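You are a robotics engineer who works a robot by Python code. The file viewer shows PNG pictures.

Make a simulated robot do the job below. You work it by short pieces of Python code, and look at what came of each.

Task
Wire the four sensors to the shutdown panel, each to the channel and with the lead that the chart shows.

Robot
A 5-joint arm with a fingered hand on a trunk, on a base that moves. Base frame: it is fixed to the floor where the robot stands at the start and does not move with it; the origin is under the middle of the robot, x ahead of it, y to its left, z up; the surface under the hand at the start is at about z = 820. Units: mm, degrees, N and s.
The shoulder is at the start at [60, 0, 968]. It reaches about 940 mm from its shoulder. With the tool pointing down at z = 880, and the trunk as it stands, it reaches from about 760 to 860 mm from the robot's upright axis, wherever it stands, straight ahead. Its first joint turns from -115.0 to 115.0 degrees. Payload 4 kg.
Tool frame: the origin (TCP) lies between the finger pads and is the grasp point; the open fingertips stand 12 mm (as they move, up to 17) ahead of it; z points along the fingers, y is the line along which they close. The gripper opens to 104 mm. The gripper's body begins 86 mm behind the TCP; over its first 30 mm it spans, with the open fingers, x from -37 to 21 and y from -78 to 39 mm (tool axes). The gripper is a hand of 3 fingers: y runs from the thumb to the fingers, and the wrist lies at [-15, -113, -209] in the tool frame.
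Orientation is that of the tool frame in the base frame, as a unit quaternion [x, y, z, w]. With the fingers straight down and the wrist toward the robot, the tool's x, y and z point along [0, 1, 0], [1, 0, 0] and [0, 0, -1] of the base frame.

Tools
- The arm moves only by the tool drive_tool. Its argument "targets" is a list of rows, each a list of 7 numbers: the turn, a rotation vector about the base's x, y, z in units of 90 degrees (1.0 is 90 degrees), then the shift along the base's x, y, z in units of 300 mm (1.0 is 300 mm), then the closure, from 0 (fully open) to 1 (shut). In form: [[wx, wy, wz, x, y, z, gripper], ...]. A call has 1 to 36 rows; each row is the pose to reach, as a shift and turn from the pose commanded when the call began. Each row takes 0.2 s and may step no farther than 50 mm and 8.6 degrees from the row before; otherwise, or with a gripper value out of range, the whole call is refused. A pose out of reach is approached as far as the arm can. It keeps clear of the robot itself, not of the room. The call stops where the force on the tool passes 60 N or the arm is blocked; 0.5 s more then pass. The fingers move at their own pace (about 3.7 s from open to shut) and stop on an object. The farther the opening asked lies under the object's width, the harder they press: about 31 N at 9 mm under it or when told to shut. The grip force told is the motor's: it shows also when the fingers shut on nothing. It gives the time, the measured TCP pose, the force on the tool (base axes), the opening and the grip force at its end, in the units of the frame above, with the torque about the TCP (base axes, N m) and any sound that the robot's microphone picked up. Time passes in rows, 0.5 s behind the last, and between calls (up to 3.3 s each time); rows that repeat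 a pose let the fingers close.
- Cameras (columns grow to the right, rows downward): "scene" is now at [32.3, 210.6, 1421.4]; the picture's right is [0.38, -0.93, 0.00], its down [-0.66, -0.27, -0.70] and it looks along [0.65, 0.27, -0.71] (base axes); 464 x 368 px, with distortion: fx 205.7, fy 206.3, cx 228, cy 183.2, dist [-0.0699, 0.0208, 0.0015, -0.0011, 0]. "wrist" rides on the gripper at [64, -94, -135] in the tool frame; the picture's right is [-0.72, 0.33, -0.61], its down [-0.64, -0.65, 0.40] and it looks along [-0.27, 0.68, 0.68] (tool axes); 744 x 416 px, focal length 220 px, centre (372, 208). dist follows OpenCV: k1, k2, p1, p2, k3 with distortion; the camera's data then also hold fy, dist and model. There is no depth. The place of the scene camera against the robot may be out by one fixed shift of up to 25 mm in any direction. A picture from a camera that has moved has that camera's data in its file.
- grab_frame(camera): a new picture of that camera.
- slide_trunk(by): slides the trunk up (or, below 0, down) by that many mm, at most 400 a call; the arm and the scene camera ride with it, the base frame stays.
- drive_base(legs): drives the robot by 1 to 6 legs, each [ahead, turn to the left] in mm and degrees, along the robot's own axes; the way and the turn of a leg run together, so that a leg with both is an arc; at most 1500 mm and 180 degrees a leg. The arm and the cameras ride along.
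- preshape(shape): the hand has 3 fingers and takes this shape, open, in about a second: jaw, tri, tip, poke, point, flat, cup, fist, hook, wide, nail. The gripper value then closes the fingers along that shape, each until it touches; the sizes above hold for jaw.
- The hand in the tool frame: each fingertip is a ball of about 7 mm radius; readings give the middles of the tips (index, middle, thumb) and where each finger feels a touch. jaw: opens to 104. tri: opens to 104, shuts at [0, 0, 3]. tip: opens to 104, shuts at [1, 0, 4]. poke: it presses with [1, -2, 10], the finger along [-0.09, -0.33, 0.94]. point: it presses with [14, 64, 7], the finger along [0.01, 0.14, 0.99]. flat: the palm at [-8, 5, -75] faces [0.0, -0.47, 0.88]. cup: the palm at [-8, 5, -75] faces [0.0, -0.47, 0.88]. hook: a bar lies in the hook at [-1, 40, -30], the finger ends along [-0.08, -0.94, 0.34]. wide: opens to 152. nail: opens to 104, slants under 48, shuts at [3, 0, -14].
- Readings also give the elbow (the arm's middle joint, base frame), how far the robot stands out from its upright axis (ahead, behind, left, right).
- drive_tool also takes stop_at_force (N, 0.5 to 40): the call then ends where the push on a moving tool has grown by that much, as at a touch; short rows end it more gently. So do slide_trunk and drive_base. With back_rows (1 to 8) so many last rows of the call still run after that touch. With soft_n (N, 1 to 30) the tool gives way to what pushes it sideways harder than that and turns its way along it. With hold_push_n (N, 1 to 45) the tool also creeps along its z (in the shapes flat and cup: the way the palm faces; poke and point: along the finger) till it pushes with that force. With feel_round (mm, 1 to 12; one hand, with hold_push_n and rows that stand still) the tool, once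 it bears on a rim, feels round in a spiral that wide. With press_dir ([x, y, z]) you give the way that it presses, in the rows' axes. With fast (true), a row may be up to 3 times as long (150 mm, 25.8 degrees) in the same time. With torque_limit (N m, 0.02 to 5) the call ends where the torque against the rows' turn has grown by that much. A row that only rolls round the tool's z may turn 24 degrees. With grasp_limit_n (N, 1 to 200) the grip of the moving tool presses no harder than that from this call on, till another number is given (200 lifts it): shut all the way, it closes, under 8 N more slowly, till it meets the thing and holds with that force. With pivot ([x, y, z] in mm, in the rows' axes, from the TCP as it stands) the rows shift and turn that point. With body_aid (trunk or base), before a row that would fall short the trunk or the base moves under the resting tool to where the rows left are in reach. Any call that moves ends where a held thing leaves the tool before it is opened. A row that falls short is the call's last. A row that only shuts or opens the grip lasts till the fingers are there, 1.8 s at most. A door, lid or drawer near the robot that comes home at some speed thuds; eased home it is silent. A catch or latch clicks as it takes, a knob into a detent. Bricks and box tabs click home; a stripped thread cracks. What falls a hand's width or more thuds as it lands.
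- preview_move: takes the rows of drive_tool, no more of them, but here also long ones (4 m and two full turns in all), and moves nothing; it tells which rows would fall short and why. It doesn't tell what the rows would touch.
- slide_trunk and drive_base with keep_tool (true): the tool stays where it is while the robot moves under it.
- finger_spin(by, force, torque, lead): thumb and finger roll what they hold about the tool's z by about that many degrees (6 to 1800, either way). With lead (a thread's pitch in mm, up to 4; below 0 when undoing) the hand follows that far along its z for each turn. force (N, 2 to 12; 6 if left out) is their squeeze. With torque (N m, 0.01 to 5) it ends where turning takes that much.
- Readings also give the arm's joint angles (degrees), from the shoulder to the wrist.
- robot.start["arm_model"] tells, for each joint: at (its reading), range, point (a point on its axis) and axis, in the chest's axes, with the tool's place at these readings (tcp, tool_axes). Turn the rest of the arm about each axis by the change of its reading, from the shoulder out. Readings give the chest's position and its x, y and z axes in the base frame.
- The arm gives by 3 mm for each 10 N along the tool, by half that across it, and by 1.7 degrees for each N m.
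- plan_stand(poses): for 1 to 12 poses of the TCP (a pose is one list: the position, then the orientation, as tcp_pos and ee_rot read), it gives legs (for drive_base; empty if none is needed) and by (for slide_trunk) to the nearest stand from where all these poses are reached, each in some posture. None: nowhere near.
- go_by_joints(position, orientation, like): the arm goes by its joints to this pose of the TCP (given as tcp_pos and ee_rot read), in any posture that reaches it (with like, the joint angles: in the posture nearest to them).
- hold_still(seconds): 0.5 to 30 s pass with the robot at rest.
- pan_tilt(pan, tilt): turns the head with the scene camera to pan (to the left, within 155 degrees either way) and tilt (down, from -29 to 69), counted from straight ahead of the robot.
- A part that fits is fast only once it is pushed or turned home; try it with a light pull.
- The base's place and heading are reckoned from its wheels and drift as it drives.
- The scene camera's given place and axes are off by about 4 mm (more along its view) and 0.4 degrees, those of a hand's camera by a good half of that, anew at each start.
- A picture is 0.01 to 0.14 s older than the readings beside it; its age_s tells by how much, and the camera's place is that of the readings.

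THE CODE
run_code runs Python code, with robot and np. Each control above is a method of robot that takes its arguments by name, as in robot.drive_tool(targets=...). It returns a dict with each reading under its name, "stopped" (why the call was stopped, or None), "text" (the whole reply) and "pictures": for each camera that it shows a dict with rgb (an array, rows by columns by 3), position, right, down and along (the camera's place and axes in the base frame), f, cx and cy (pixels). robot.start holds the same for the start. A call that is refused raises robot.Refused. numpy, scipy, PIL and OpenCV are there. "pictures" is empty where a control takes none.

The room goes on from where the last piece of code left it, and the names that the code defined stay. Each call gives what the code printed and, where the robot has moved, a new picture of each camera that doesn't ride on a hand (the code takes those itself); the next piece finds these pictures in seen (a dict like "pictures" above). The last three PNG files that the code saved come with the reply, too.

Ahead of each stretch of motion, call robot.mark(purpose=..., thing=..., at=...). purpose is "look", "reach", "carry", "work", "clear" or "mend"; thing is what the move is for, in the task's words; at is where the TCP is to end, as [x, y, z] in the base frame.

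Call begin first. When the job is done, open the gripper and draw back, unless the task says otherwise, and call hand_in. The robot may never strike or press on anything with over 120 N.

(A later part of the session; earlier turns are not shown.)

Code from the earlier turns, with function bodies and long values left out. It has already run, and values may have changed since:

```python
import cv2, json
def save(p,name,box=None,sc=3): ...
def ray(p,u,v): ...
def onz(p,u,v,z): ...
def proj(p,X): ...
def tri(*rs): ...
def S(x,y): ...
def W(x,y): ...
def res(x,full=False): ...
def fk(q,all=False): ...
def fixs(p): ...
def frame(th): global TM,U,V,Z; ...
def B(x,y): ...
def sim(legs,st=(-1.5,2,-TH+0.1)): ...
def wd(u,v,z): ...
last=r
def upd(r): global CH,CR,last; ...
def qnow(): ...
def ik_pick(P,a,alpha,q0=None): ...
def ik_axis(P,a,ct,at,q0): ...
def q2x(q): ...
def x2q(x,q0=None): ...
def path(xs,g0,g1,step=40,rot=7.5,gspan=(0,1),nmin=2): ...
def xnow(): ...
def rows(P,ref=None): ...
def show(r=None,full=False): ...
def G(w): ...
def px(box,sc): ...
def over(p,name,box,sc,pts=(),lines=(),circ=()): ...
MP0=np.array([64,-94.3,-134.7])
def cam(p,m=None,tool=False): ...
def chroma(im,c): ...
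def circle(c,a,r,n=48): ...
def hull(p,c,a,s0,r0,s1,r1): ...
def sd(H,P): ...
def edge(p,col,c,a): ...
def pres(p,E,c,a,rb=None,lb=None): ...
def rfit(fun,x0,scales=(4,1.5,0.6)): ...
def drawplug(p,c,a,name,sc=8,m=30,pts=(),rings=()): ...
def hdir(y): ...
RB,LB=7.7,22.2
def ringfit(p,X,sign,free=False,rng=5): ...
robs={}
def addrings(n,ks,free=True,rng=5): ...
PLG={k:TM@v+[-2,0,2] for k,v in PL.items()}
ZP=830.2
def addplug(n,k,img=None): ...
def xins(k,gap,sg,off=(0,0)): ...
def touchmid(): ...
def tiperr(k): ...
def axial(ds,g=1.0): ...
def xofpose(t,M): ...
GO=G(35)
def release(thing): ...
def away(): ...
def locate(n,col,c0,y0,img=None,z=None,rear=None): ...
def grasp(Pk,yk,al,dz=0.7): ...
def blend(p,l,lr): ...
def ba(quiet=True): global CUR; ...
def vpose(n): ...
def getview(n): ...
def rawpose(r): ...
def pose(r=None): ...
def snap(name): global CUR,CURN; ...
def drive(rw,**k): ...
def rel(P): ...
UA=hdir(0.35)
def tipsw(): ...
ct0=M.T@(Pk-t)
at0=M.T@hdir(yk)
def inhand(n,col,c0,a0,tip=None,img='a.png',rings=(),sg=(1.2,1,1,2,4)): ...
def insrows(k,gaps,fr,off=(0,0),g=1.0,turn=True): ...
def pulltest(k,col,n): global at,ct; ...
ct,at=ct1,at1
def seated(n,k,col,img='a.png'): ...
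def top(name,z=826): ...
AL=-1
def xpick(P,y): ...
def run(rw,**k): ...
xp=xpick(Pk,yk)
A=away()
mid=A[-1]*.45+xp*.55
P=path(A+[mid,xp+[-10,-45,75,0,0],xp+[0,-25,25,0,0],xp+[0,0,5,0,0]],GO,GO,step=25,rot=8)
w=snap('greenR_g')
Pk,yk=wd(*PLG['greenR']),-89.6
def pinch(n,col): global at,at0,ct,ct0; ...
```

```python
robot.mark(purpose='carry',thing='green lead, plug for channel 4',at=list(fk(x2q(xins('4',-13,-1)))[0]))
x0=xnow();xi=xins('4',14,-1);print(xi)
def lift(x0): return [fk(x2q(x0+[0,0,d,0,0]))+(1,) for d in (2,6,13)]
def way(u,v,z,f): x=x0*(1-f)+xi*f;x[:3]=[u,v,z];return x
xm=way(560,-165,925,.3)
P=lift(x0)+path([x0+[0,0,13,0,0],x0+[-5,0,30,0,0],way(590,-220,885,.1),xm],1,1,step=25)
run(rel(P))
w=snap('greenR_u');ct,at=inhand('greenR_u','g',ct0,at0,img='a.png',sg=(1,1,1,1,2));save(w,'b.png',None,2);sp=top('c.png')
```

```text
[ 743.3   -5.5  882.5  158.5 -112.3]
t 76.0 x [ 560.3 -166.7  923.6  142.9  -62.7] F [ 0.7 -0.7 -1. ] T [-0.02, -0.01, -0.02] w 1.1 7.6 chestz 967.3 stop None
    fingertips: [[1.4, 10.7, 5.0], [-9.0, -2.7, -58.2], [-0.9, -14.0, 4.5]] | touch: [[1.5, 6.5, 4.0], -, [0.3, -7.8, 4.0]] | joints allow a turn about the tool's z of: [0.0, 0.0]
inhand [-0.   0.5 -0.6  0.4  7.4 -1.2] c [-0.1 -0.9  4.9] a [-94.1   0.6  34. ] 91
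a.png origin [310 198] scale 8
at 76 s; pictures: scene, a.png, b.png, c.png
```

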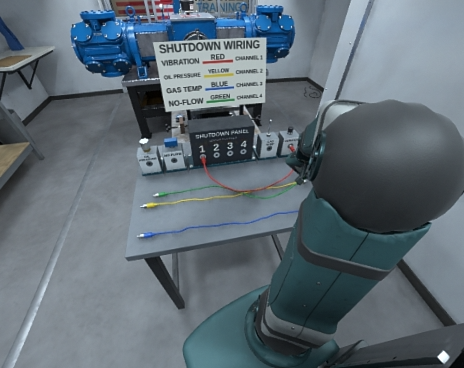

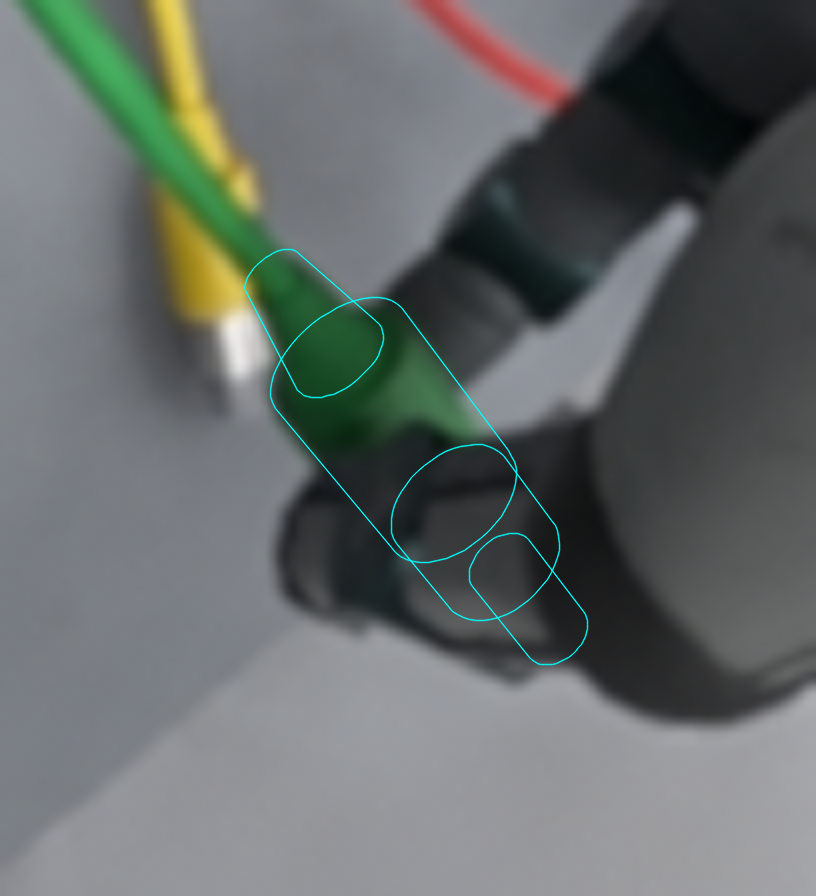

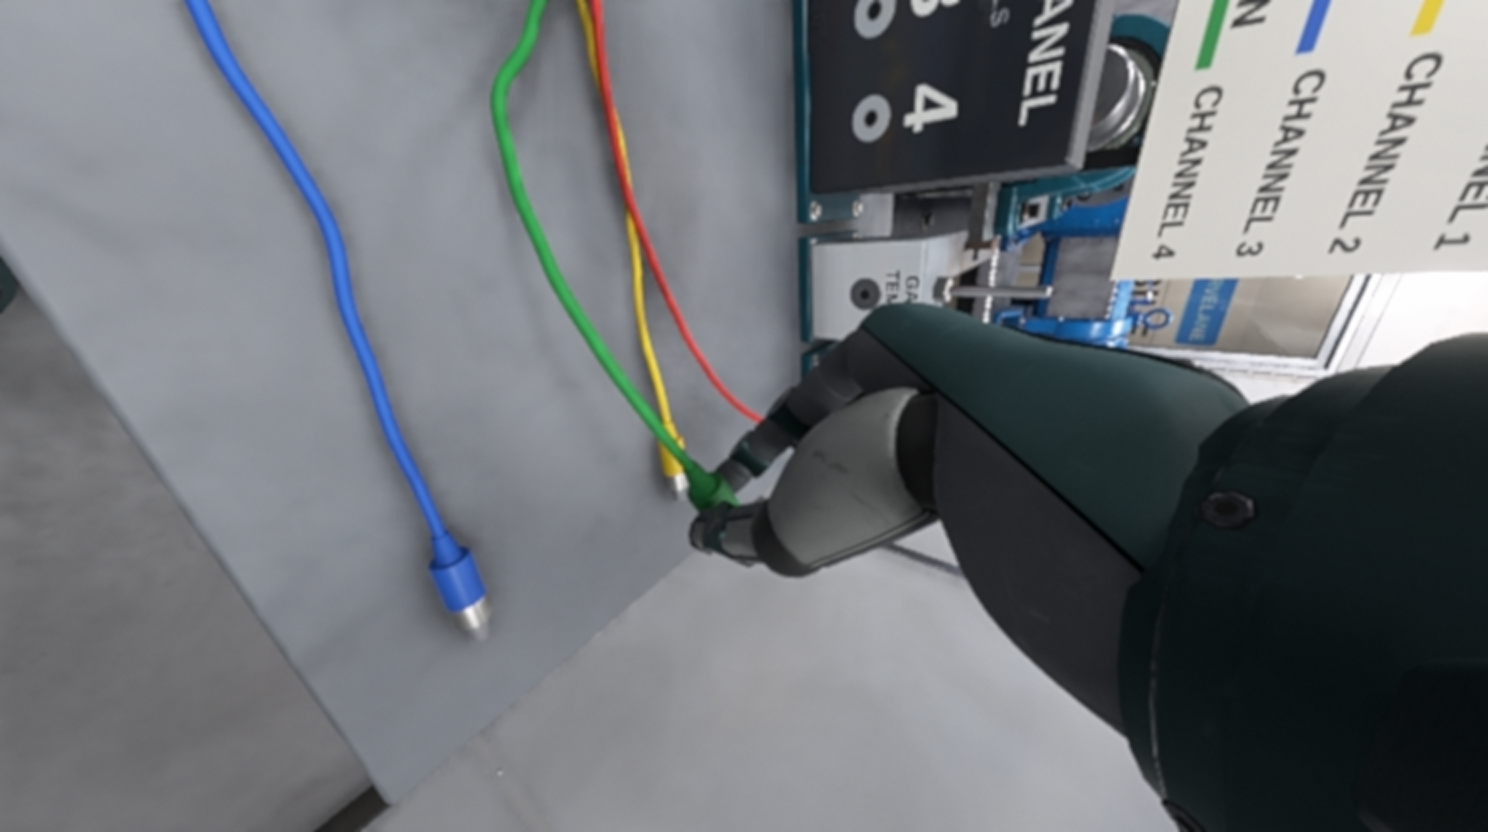

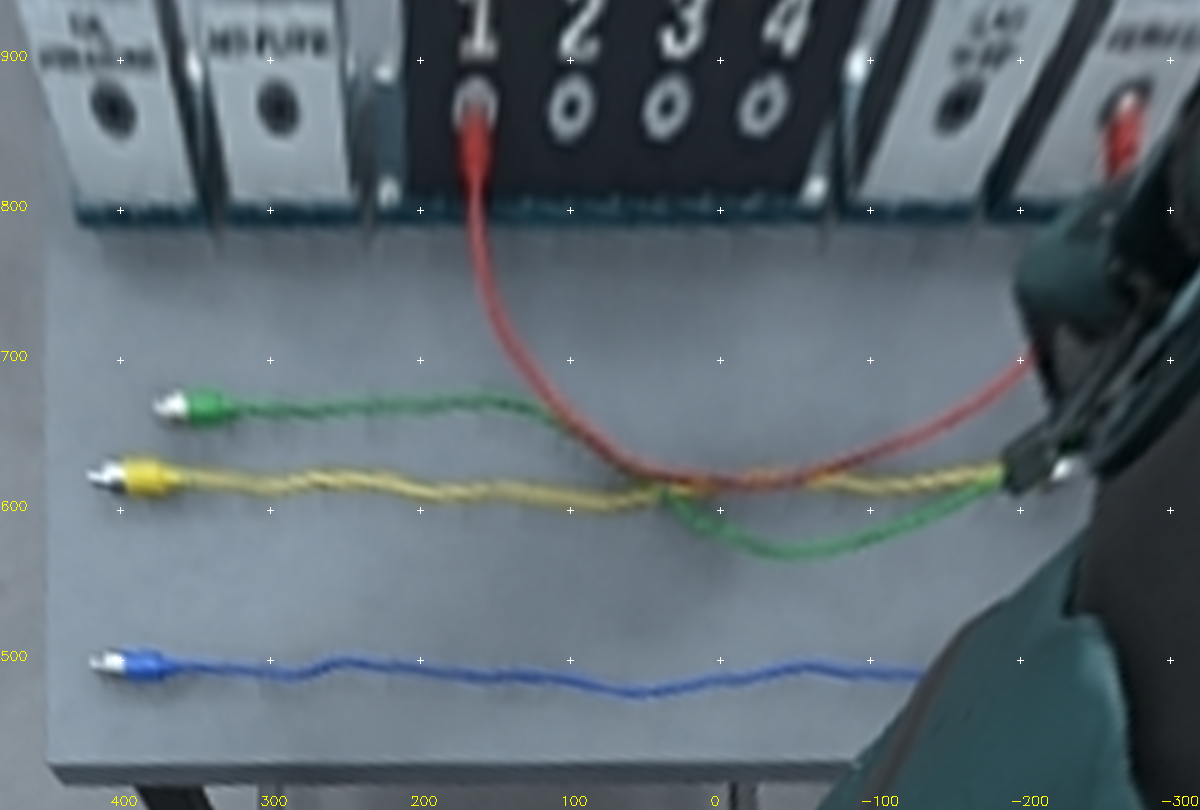

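```python
def edge(p,col,c,a):
    H=hull(p,c,a,-LB/2-12,3,LB/2,RB);H=np.r_[H,hull(p,c,a,-LB/2,RB,LB/2,RB)];x0,y0=np.maximum(H.min(0)-8,0).astype(int);x1,y1=(H.max(0)+8).astype(int)
    im=p['rgb'][y0:y1,x0:x1];ch=chroma(im,col);f=im.astype(float)
    if col=='g': ch=np.minimum(ch,(f[...,1]-f[...,0])*1.2)
    if col=='r': ch=np.minimum(ch,(f[...,0]-f[...,1])*1.2)
    if col=='y': ch=np.minimum(ch,np.minimum(f[...,1]-f[...,2],f[...,0]-f[...,2])*1.2)
    lum=f.mean(2);bg=ch<0.3*ch.max();ch=ch-np.median(ch[bg]/(lum[bg]+5))*lum
    ch=cv2.resize(ch,None,fx=6,fy=6,interpolation=cv2.INTER_CUBIC)
    d=cv2.dilate(ch,cv2.getStructuringElement(cv2.MORPH_ELLIPSE,(27,27)))
    cs=cv2.findContours(((ch>.53*d)&(d>max(9,.16*ch.max()))).astype(np.uint8),cv2.RETR_LIST,cv2.CHAIN_APPROX_NONE)[0]
    return (np.concatenate(cs)[::3,0]+.5)/6-.5+[x0,y0]
for n in ['greenR_c','greenR_u']: inhand(n,'g',ct0,at0,sg=(1,1,1,.5,6))
addrings('greenR_u',['4','gas']);addplug('greenR_u','blueR');ba()
xi=xins('4',14,-1);x0=xnow();print(xi)
run(rel(path([x0,way(565,-110,935,.35),way(640,-20,915,.85),xi+[-30,0,0,0,0],xi],1,1,step=28)),grasp_limit_n=23)
w=snap('greenR_i');ct1,at1=inhand('greenR_i','g',ct,at,rings=['4'],sg=(1,1,1,1,5));save(w,'b.png',None,2);sp=top('c.png')
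```

```text
inhand [-0.1  0.6 -0.6 -0.2  2.1 -0.3] c [-0.2 -0.9  4.8] a [-90.5  -0.5  42.5] 108
a.png origin [312 198] scale 8
inhand [-0.6  0.2 -0.4  0.   7.  -0.7] c [-0.6 -1.3  5.1] a [-93.8  -0.2  34.6] 113
a.png origin [310 199] scale 8
greenR_u 4 [435.   58.9] [-0.4 -0.3] 13.5 1.94
greenR_u gas [431.9 146.5] [-0.5 -0.2] 12.2 1.82
greenR_u blueR [ 489.7 -199.9  -90.6] inl 164
cost 41.4 198 mount [-1.9 -0.   0.1] [-24.    2.   10.1] face [ -0.3 794.  882.7 794.5 882.4 828.2]
[ 743.7   -6.   882.4  164.  -106.9]
t 79.1 x [ 742.1   -1.7  881.9  164.2 -106. ] F [-0.8 -0.2 -0.4] T [-0.02, 0.02, -0.01] w 2.5 10.5 chestz 967.3 stop None
    fingertips: [[0.5, 10.0, 5.4], [-9.0, -2.7, -58.2], [-0.9, -13.4, 3.0]] | touch: [[-0.3, 6.1, 5.1], -, [0.0, -8.6, 3.6]] | joints allow a turn about the tool's z of: [0.0, 0.0]
inhand [-0.2 -0.6 -0.  -0.6 -0.9 -0.4] c [-0.3 -1.6  4.8] a [-93.5  -0.5  35.4] 114
a.png origin [310 199] scale 8
tip-socket [-15.4   2.9  -0.3] axis [57.3 -1.1 -0.5]
at 79 s; pictures: scene, a.png, b.png, c.png
```

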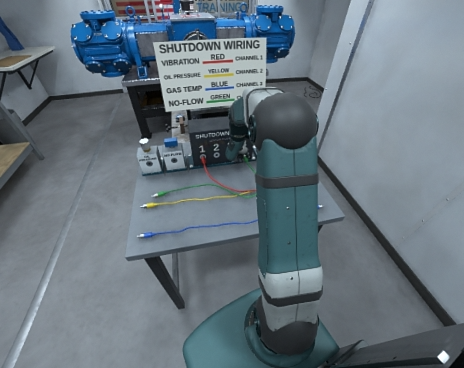

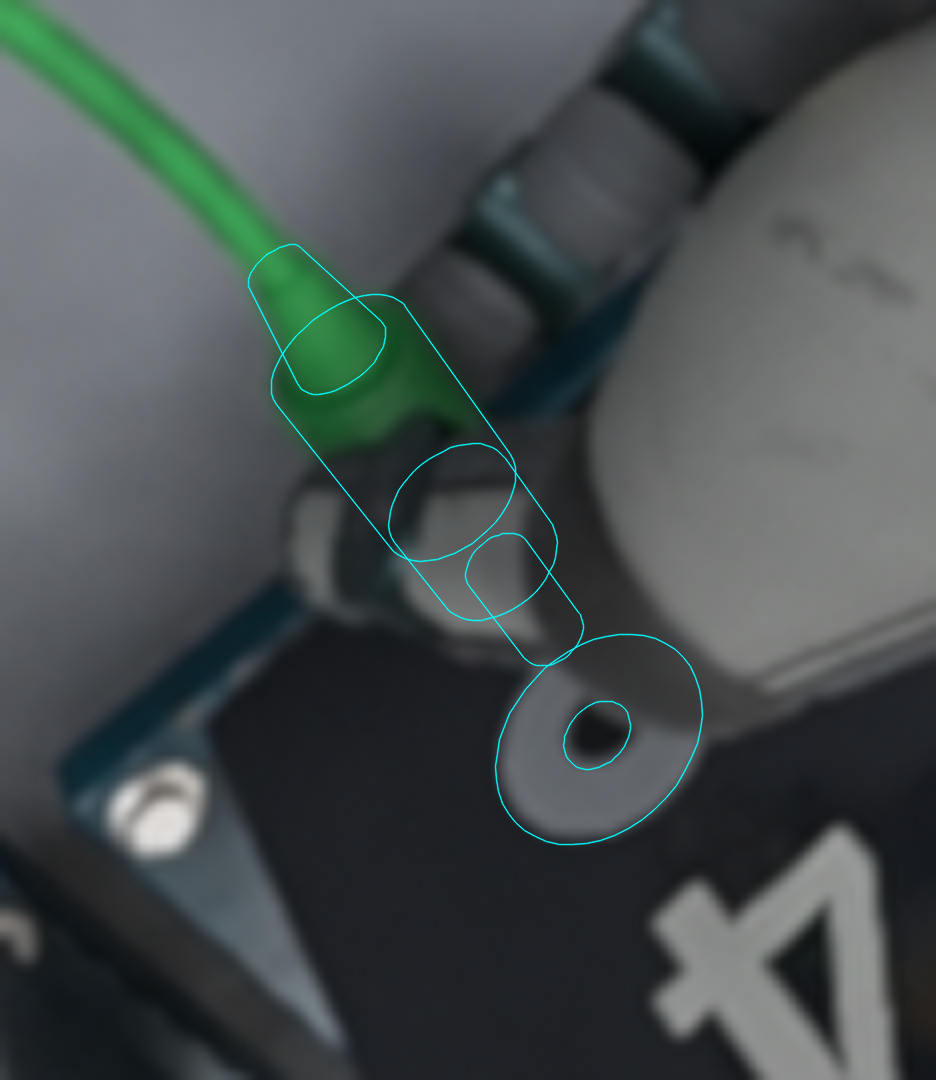

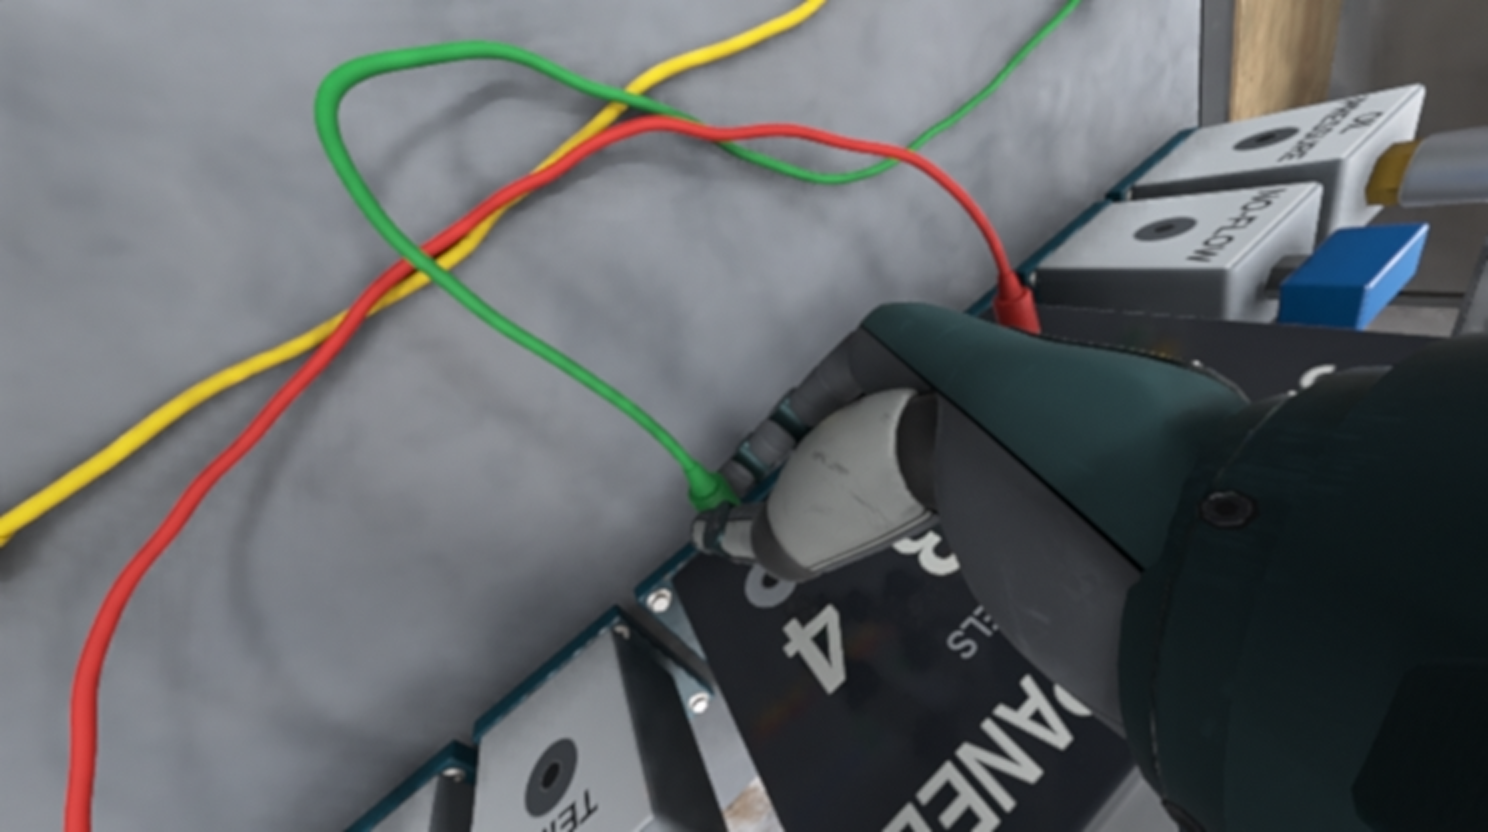

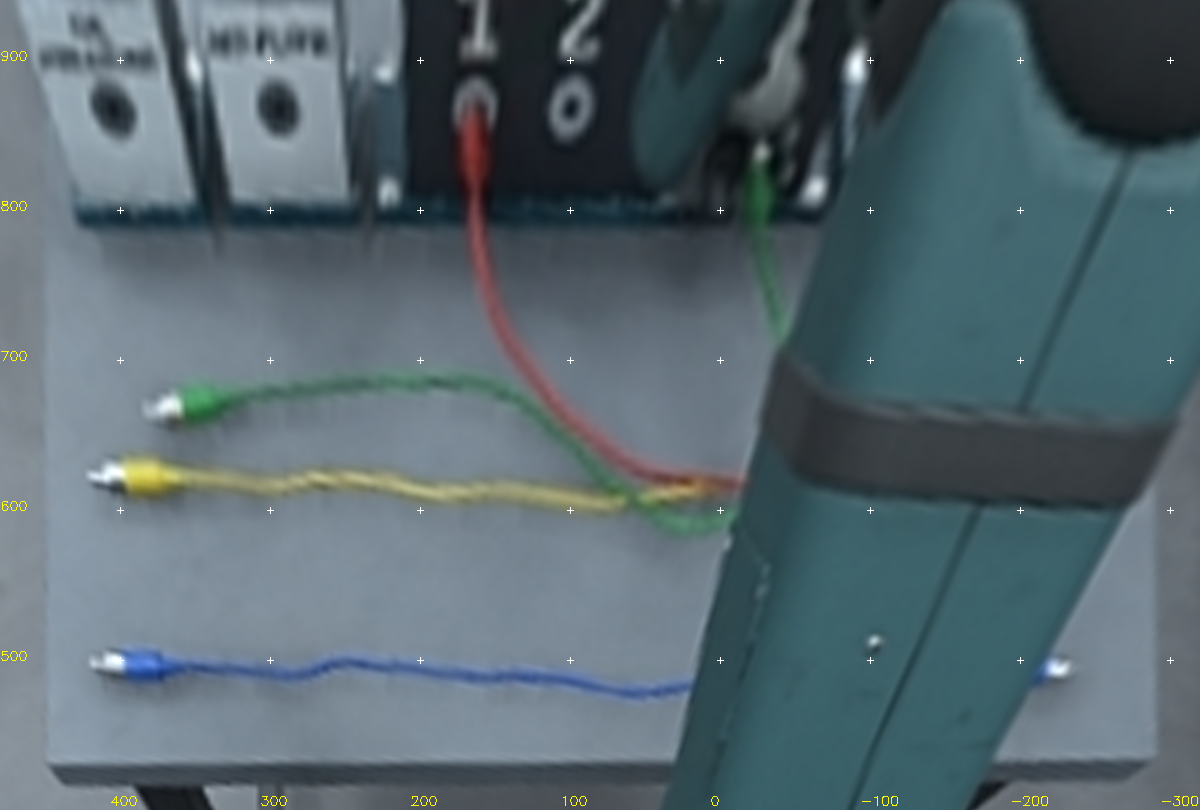

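```python
addrings('greenR_i',['4'],free=False,rng=2);addrings('greenR_i',['gas','nof','oil']);ba(False)
ct,at=ct1,at1;print(tiperr('4'))
robot.mark(purpose='work',thing='green lead, plug into channel 4',at=list(pose()[0]+28*UA))
drive(insrows('4',[10,5.5,3],[.6,1],turn=False))
w=snap('greenR_j');addrings('greenR_j',['4'],free=False,rng=2);addrings('greenR_j',['gas','nof','oil']);ba();print(tiperr('4'))
ct1,at1=inhand('greenR_j','g',ct,at,rings=['4'],sg=(1,1,1,.7,4))
```

```text
greenR_i 4 [384.4 290.4] [0.3 0.1] 12.7 0.89
greenR_i gas [275.2 387.2] [ 0.3 -1. ] 12.7 1.81
greenR_i nof [581.6 114.1] [ 1.2 -1.3] 12.6 1.9
greenR_i oil [632.1  69.1] [ 1.7 -1.5] 12.4 1.97
cost 44.7 206 mount [-1.9 -0.   0.1] [-25.7  -1.9  10.4] face [ -0.3 794.1 882.6 794.3 882.5 828.1]
{'1': [793.8, 167.1, 882.6], '2': [793.9, 109.0, 882.6], '3': [794.2, 51.1, 882.6], '4': [794.5, -6.8, 882.6], 'blueR': [489.7, -200.7, 828.2], 'gas': [795.3, -124.2, 882.4], 'greenL': [664.5, 341.9, 828.1], 'greenR': [667.5, -241.9, 828.0], 'nof': [793.2, 285.4, 882.5], 'oil': [792.6, 384.7, 882.5], 'redL': [715.2, 342.6, 828.3], 'redR': [745.9, -238.3, 828.1], 'vib': [796.0, -224.2, 882.5], 'yelL': [618.7, 383.8, 828.1], 'yelR': [621.2, -200.6, 827.9]}

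[-15.3   2.8  -0.3]
t 80.2 x [ 756.    -7.2  881.7  164.2 -106.4] F [ 0.2 -0.3  0.2] T [-0.01, -0.01, 0.03] w 2.5 10.8 chestz 967.3 stop None
    fingertips: [[0.5, 10.0, 5.4], [-9.0, -2.7, -58.2], [0.3, -13.7, 4.0]] | touch: [[0.7, 6.0, 5.0], -, [-1.0, -9.6, 2.9]] | joints allow a turn about the tool's z of: [0.0, 0.0]
greenR_j 4 [382.2 278.3] [0.1 0.8] 12.1 0.31
greenR_j gas [268.6 376.6] [-0.4 -0.1] 12.7 1.83
greenR_j nof [584.4 100.3] [-0.4  0.4] 12.4 1.94
greenR_j oil [636.  55.] [-0.2  0.4] 12.2 1.99
cost 46.9 214 mount [-1.9 -0.1 -0.1] [-25.6  -1.5  10.6] face [ -0.3 794.1 882.8 794.2 882.6 828.2]
[-1.7 -2.3 -0.7]
inhand [ 0.6 -0.5 -0.3 -0.4 -0.9 -0.4] c [ 0.3 -2.1  4.6] a [-93.   -1.2  36.8] 115
a.png origin [310 198] scale 8
tip-socket [-2.3 -3.2 -0.6] axis [57.3 -2.  -0.9]
at 80 s; pictures: scene, a.png
```

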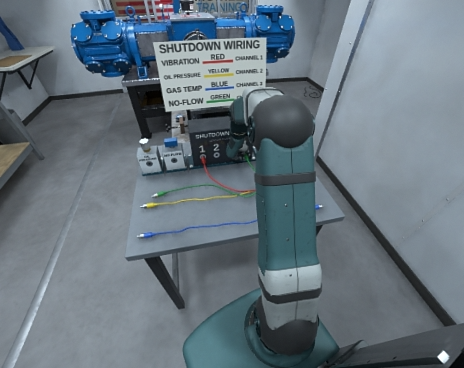

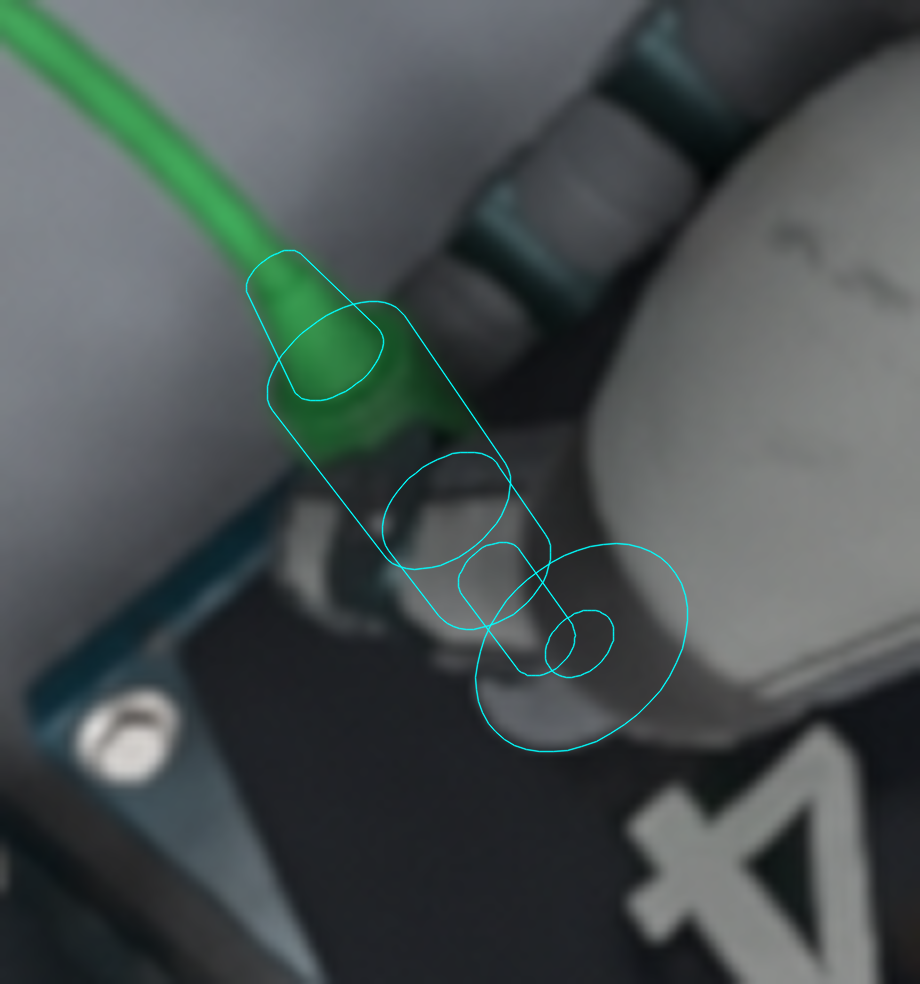

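```python
del robs['greenR_j','4']
ct,at=(ct+ct1)/2,(at+at1)/np.linalg.norm(at+at1)
drive(insrows('4',[1.2,0,-1.5,-3,-4.5,-6,-7.5,-9],[.8,1],off=(-.4,0),turn=False),stop_at_force=7);print(tiperr('4'))
w=snap('greenR_k');addrings('greenR_k',['gas','nof','oil']);ba();print(tiperr('4'))
ct1,at1=inhand('greenR_k','g',ct,at,rings=['4'],sg=(1.5,1,1,.7,4))
```

```text
t 82.4 x [ 762.5   -5.4  882.4  164.4 -106.2] F [-3.4  1.1 -0.7] T [-0.02, 0.02, 0.03] w 1.8 14.4 chestz 967.3 stop stopped in row 8: the force on the tool changed by as much as was asked; the commanded pose now lies on the row's line, as far along as the tool got
    fingertips: [[4.3, 9.2, 4.8], [-9.0, -2.7, -58.2], [1.2, -13.8, 4.2]] | touch: [[2.9, 6.2, 4.1], -, [2.4, -8.3, 3.7]] | joints allow a turn about the tool's z of: [0.0, 0.0] | stopped in row 8: the force on the tool changed by as much as was asked; the commanded pose now lies on the row's line, as far along as the tool got
[ 4.6 -1.2 -0.1]
greenR_k gas [260.5 376.1] [-0.7  1. ] 12.7 1.81
greenR_k nof [582.7  95.9] [0.6 0.5] 12.6 1.92
greenR_k oil [634.9  50.5] [0.9 0.4] 12.2 1.97
cost 46.3 218 mount [-1.9  0.   0. ] [-26.3  -1.3   9.1] face [ -0.3 794.  882.7 794.2 882.6 828.3]
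[ 4.4 -0.8 -0.4]
inhand [ 1.5 -0.5  0.5  0.   0.9 -0.3] c [ 1.6 -2.3  5.2] a [-93.8  -0.8  34.6] 109
a.png origin [307 198] scale 8
tip-socket [ 3.1 -1.4 -0.4] axis [57.3 -0.9 -0.2]
at 82 s; pictures: scene, a.png
```

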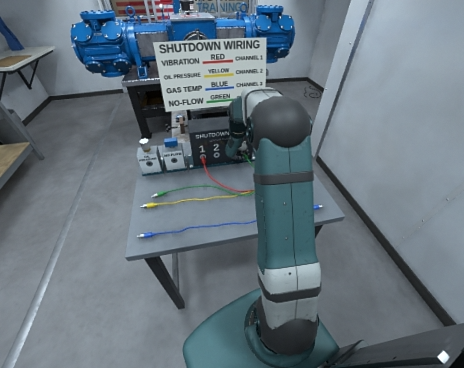

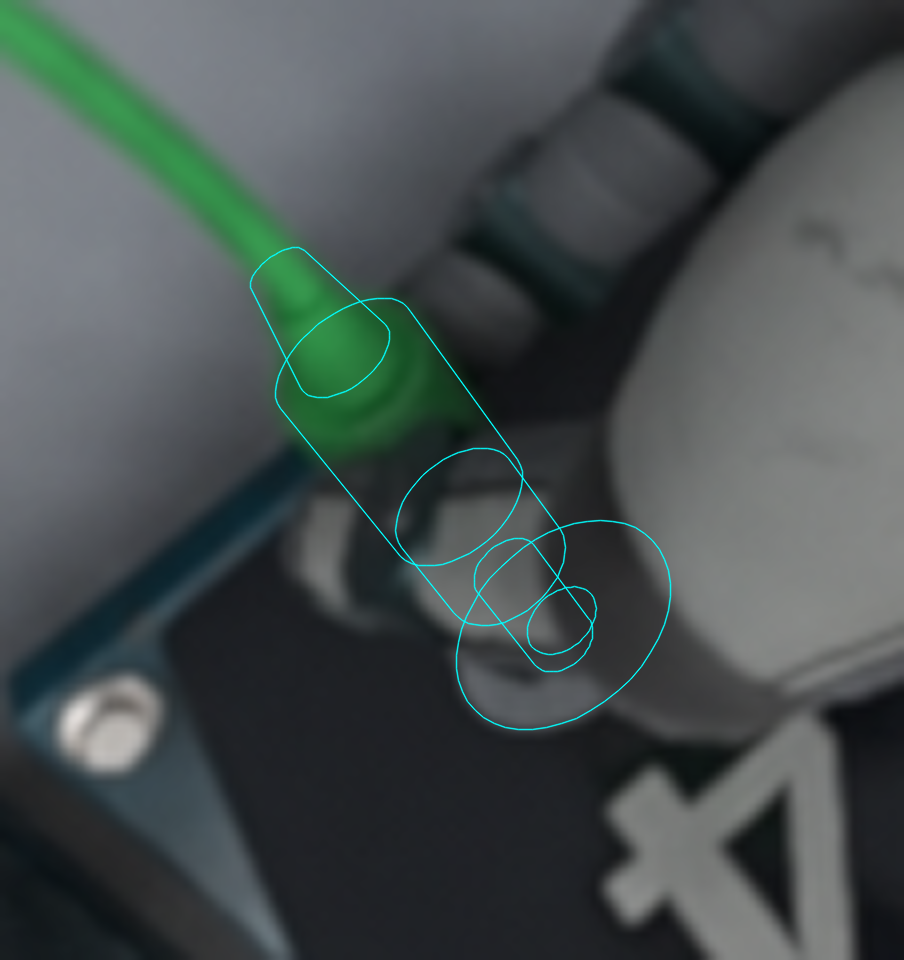

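```python
ct,at=ct1,at1
drive([[0,0,0,0,0,0,1]]*10,hold_push_n=14,feel_round=3,press_dir=list(UA));print(tiperr('4'))
w=snap('greenR_l');addrings('greenR_l',['gas','nof','oil']);ba();print(tiperr('4'))
ct1,at1=inhand('greenR_l','g',ct,at,rings=['4'],sg=(2,1,1,1,4))
```

```text
t 101.3 x [ 774.9   -6.8  881.9  166.  -106. ] F [ 0.   0.3 -0.1] T [0.01, 0.01, 0.01] w 0.1 23.5 chestz 967.3 stop stopped in row 10: the held thing left the tool; the commanded pose is now the measured one
    mean force: [-4.61, -1.43, -0.02] | fingertips: [[2.7, 4.7, 4.6], [-8.7, -3.2, -48.4], [1.9, -6.6, 3.6]] | joints allow a turn about the tool's z of: [0.0, 0.0] | the tool went since the first touch: [11.5, 2.1, -1.7] | stopped in row 10: the held thing left the tool; the commanded pose is now the measured one
[15.7 -3.3 -1.4]
greenR_l gas [252.  370.2] [1.1 0.6] 12.7 1.77
greenR_l nof [584.3  81.7] [ 1.1 -0.3] 12.6 1.86
greenR_l oil [637.6  35.4] [ 1.4 -0.5] 12.2 1.91
cost 48.3 224 mount [-1.8  0.1  0.1] [-27.5  -1.8   9.7] face [ -0.3 794.1 882.6 794.3 882.5 828.2]
[15.3 -3.6 -1.8]
inhand [-1.6  0.4 -0.3 -0.1 -1.1 -0.1] c [ 0.  -2.   4.9] a [-93.1  -0.9  36.4] 12
a.png origin [310 199] scale 8
tip-socket [16.7 -3.2 -1.9] axis [57.2 -2.  -2.6]
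at 101 s; pictures: scene, a.png
```

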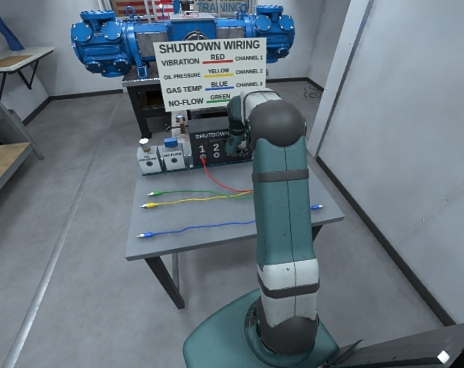

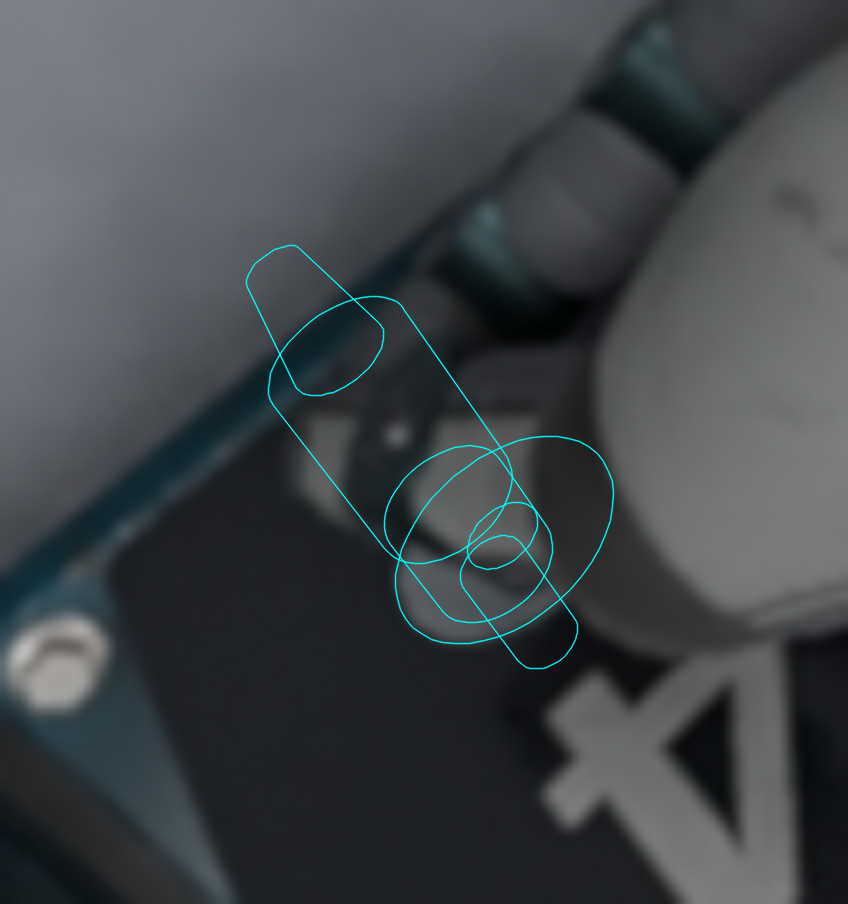

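```python
save(w,'b.png',None,2);sp=top('c.png');print(last['text'])
```

```text
time: 101.3
tcp_pos: [708.3, 311.7, 884.1]
ee_rot: [-0.251, 0.897, -0.295, 0.213]
ft_force: [-0.1, 0.3, -0.1]
mean force: [-4.61, -1.43, -0.02]
wrist_torque: [0.01, 0.01, 0.01]
grip_width: 0.1
grip_force: 23.5
shape: tip
fingertips: [[2.7, 4.7, 4.6], [-8.7, -3.2, -48.4], [1.9, -6.6, 3.6]]
joint angles: [19.8, 33.9, 0.0, 80.9, 0.0, 51.2, -105.9]
elbow: [331.1, 213.1, 1229.2]
joints allow a turn about the tool's z of: [0.0, 0.0]
the tool went since the first touch: [11.5, 2.1, -1.7]
trunk travel left (down, up): [-481.0, 509.0]
robot x, y, heading: [73.9, 99.0, 39.9]
stands out: [652.0, 286.0, 326.0, 326.0]
chest position: [75.2, 101.8, 967.3]
chest axes: [[0.7693, 0.6389, 0.0002], [-0.6389, 0.7693, -0.0001], [-0.0002, -0.0001, 1.0]]
head pan, tilt: [-27.0, 45.0]
stopped in row 10: the held thing left the tool; the commanded pose is now the measured one
at 101 s; pictures: b.png, c.png
```

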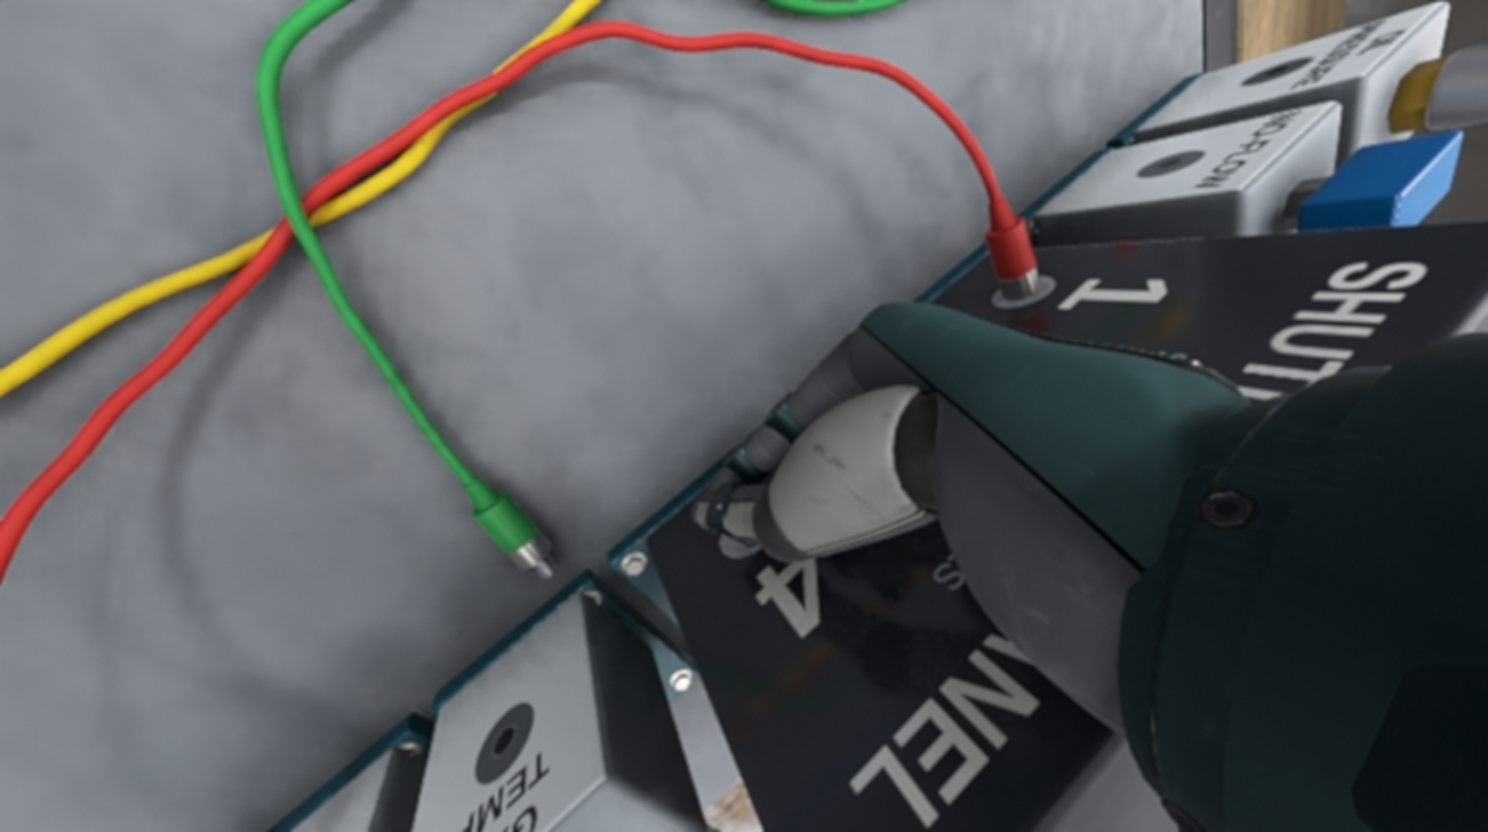

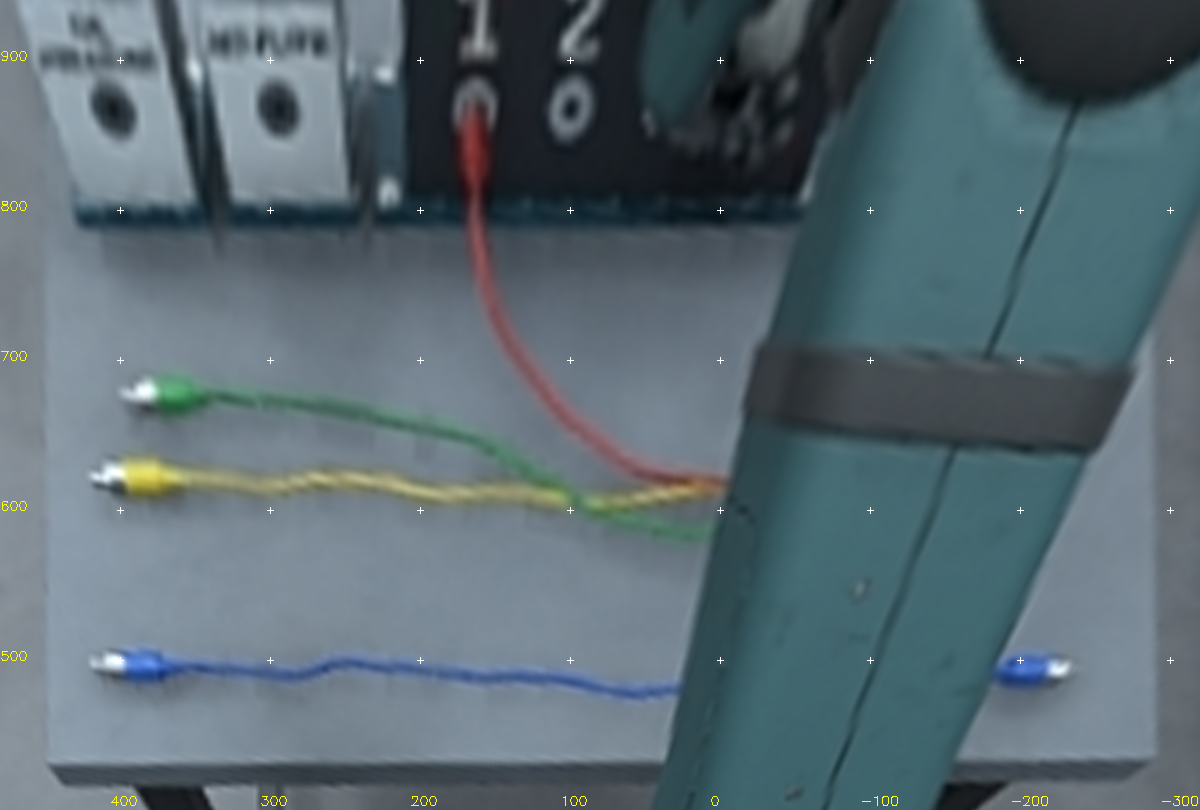

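```python
Pg,yg=locate('greenR_l','g',TM@onz(getview('greenR_l'),*W(507,522),ZP),-18,'a.png')
def sloc(sp,col,c0,y0):
    E=edge(sp,col,wd(c0[0],c0[1],ZP),hdir(y0));fun=lambda x:pres(sp,E,wd(x[0],x[1],ZP),hdir(y0))
    return rfit(fun,c0[:2],(1,.5)).x
dy=sloc(sp,'y',PLG['yelL'],90)-PLG['yelL'][:2];cg=sloc(sp,'g',[676,360],87)-dy;print(dy,cg)
Pk,yk=wd(*cg,ZP),87
xp=xpick(Pk,yk);A=away();mid=(A[-1]+xp)/2;mid[:3]=[680,190,965]
P=path(A+[mid,xp+[0,-25,100,0,0],xp+[0,-3,25,0,0],xp+[0,0,8,0,0]],G(10),GO,step=42,rot=8,gspan=(0,.3))
for t,M,g in P: print(TM@t,TM@(t+M@MP0))
```

```text
greenR_l g [746.5 -85.9  -7.7] inl 163
a.png origin [206 213] scale 8
[ 1.5 -4.9] [673.6 362.1]
[766.1   9.  900.8] [ 664.3    2.7 1044.7]
[748.4  37.3 924. ] [ 643.2   33.  1065.6]
[734.4  64.7 936.3] [ 624.4   66.7 1074.3]
[724.1  87.9 943.6] [ 610.7   96.2 1078.5]
[715.5 109.4 948.7] [ 599.8  123.6 1081.2]
[707.9 130.1 952.5] [ 591.1  149.7 1083.3]
[701.3 150.  955.1] [ 584.3  174.4 1084.9]
[695.5 169.4 956.7] [ 579.2  197.8 1086.2]
[690.7 188.3 957.1] [ 575.7  219.8 1087.2]
[686.7 206.8 956.5] [ 573.7  240.5 1087.8]
[683.5 225.  954.7] [ 573.   259.8 1087.8]
[680.9 243.1 951.7] [ 573.3  277.7 1087.1]
[678.9 261.3 947.2] [ 574.3  294.4 1085.4]
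[677.3 279.8 940.7] [ 575.9  310.1 1081.9]
[676.2 298.9 931.3] [ 578.   324.8 1075.6]
[675.3 319.8 915.8] [ 580.4  339.7 1063.2]
[674.6 343.1 885.5] [ 582.4  355.8 1035.4]
[674.3 355.8 855.3] [ 583.   365.3 1005.9]
[674.3 359.6 839.5] [583.  368.4 990.2]
at 101 s; pictures: a.png
```

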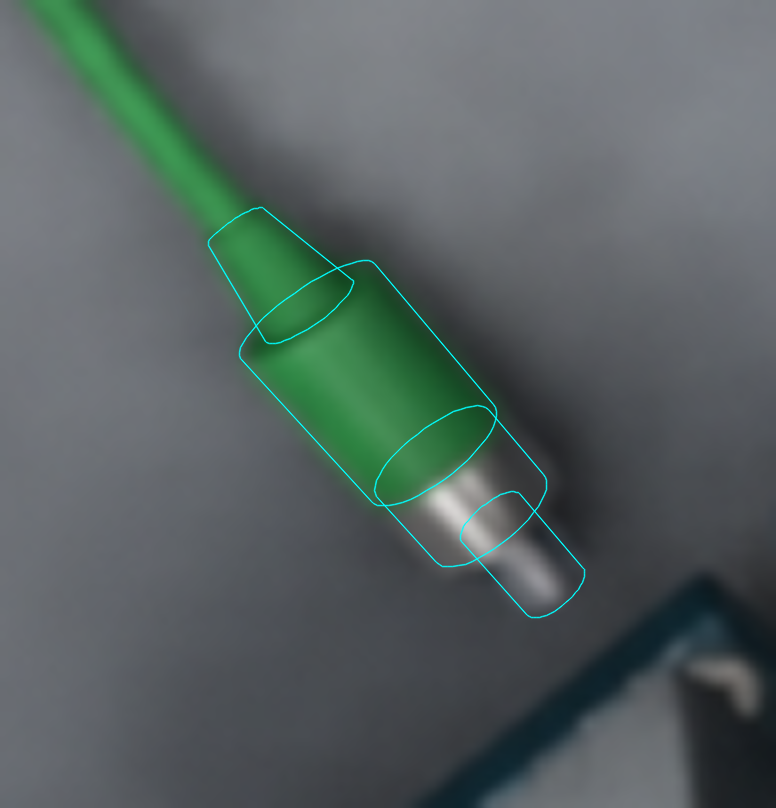

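```python
robot.mark(purpose='reach',thing='green lead, left plug',at=list(fk(x2q(xp))[0]))
run(rel(P))
w=snap('greenL_g');addrings('greenL_g',['oil']);addplug('greenL_g','yelL');ba();Pk,yk=locate('greenL_g','g',TM@Pk,yk,'a.png');save(w,'b.png',None,2);sp=top('c.png')
```

```text
t 105.6 x [674.7 360.5 836.6 137.7  37. ] F [ 0.6 -0.2  0.5] T [0.01, -0.02, -0.01] w 36.2 0.1 chestz 967.3 stop None
    fingertips: [[-0.3, 26.7, 5.9], [-8.4, -4.5, -46.8], [-0.8, -25.2, 3.2]] | joints allow a turn about the tool's z of: [0.0, 0.0]
greenL_g oil [384.9 121.8] [ 0.1 -0.2] 12.6 2.05
greenL_g yelL [618.8 383.6  90.3] inl 255
cost 48.4 228 mount [-1.8  0.1  0.1] [-27.6  -1.8   9.8] face [ -0.3 794.1 882.6 794.3 882.5 828.2]
greenL_g g [673.6 363.4  90.9] inl 175
a.png origin [286 208] scale 8
at 106 s; pictures: scene, a.png, b.png, c.png
```

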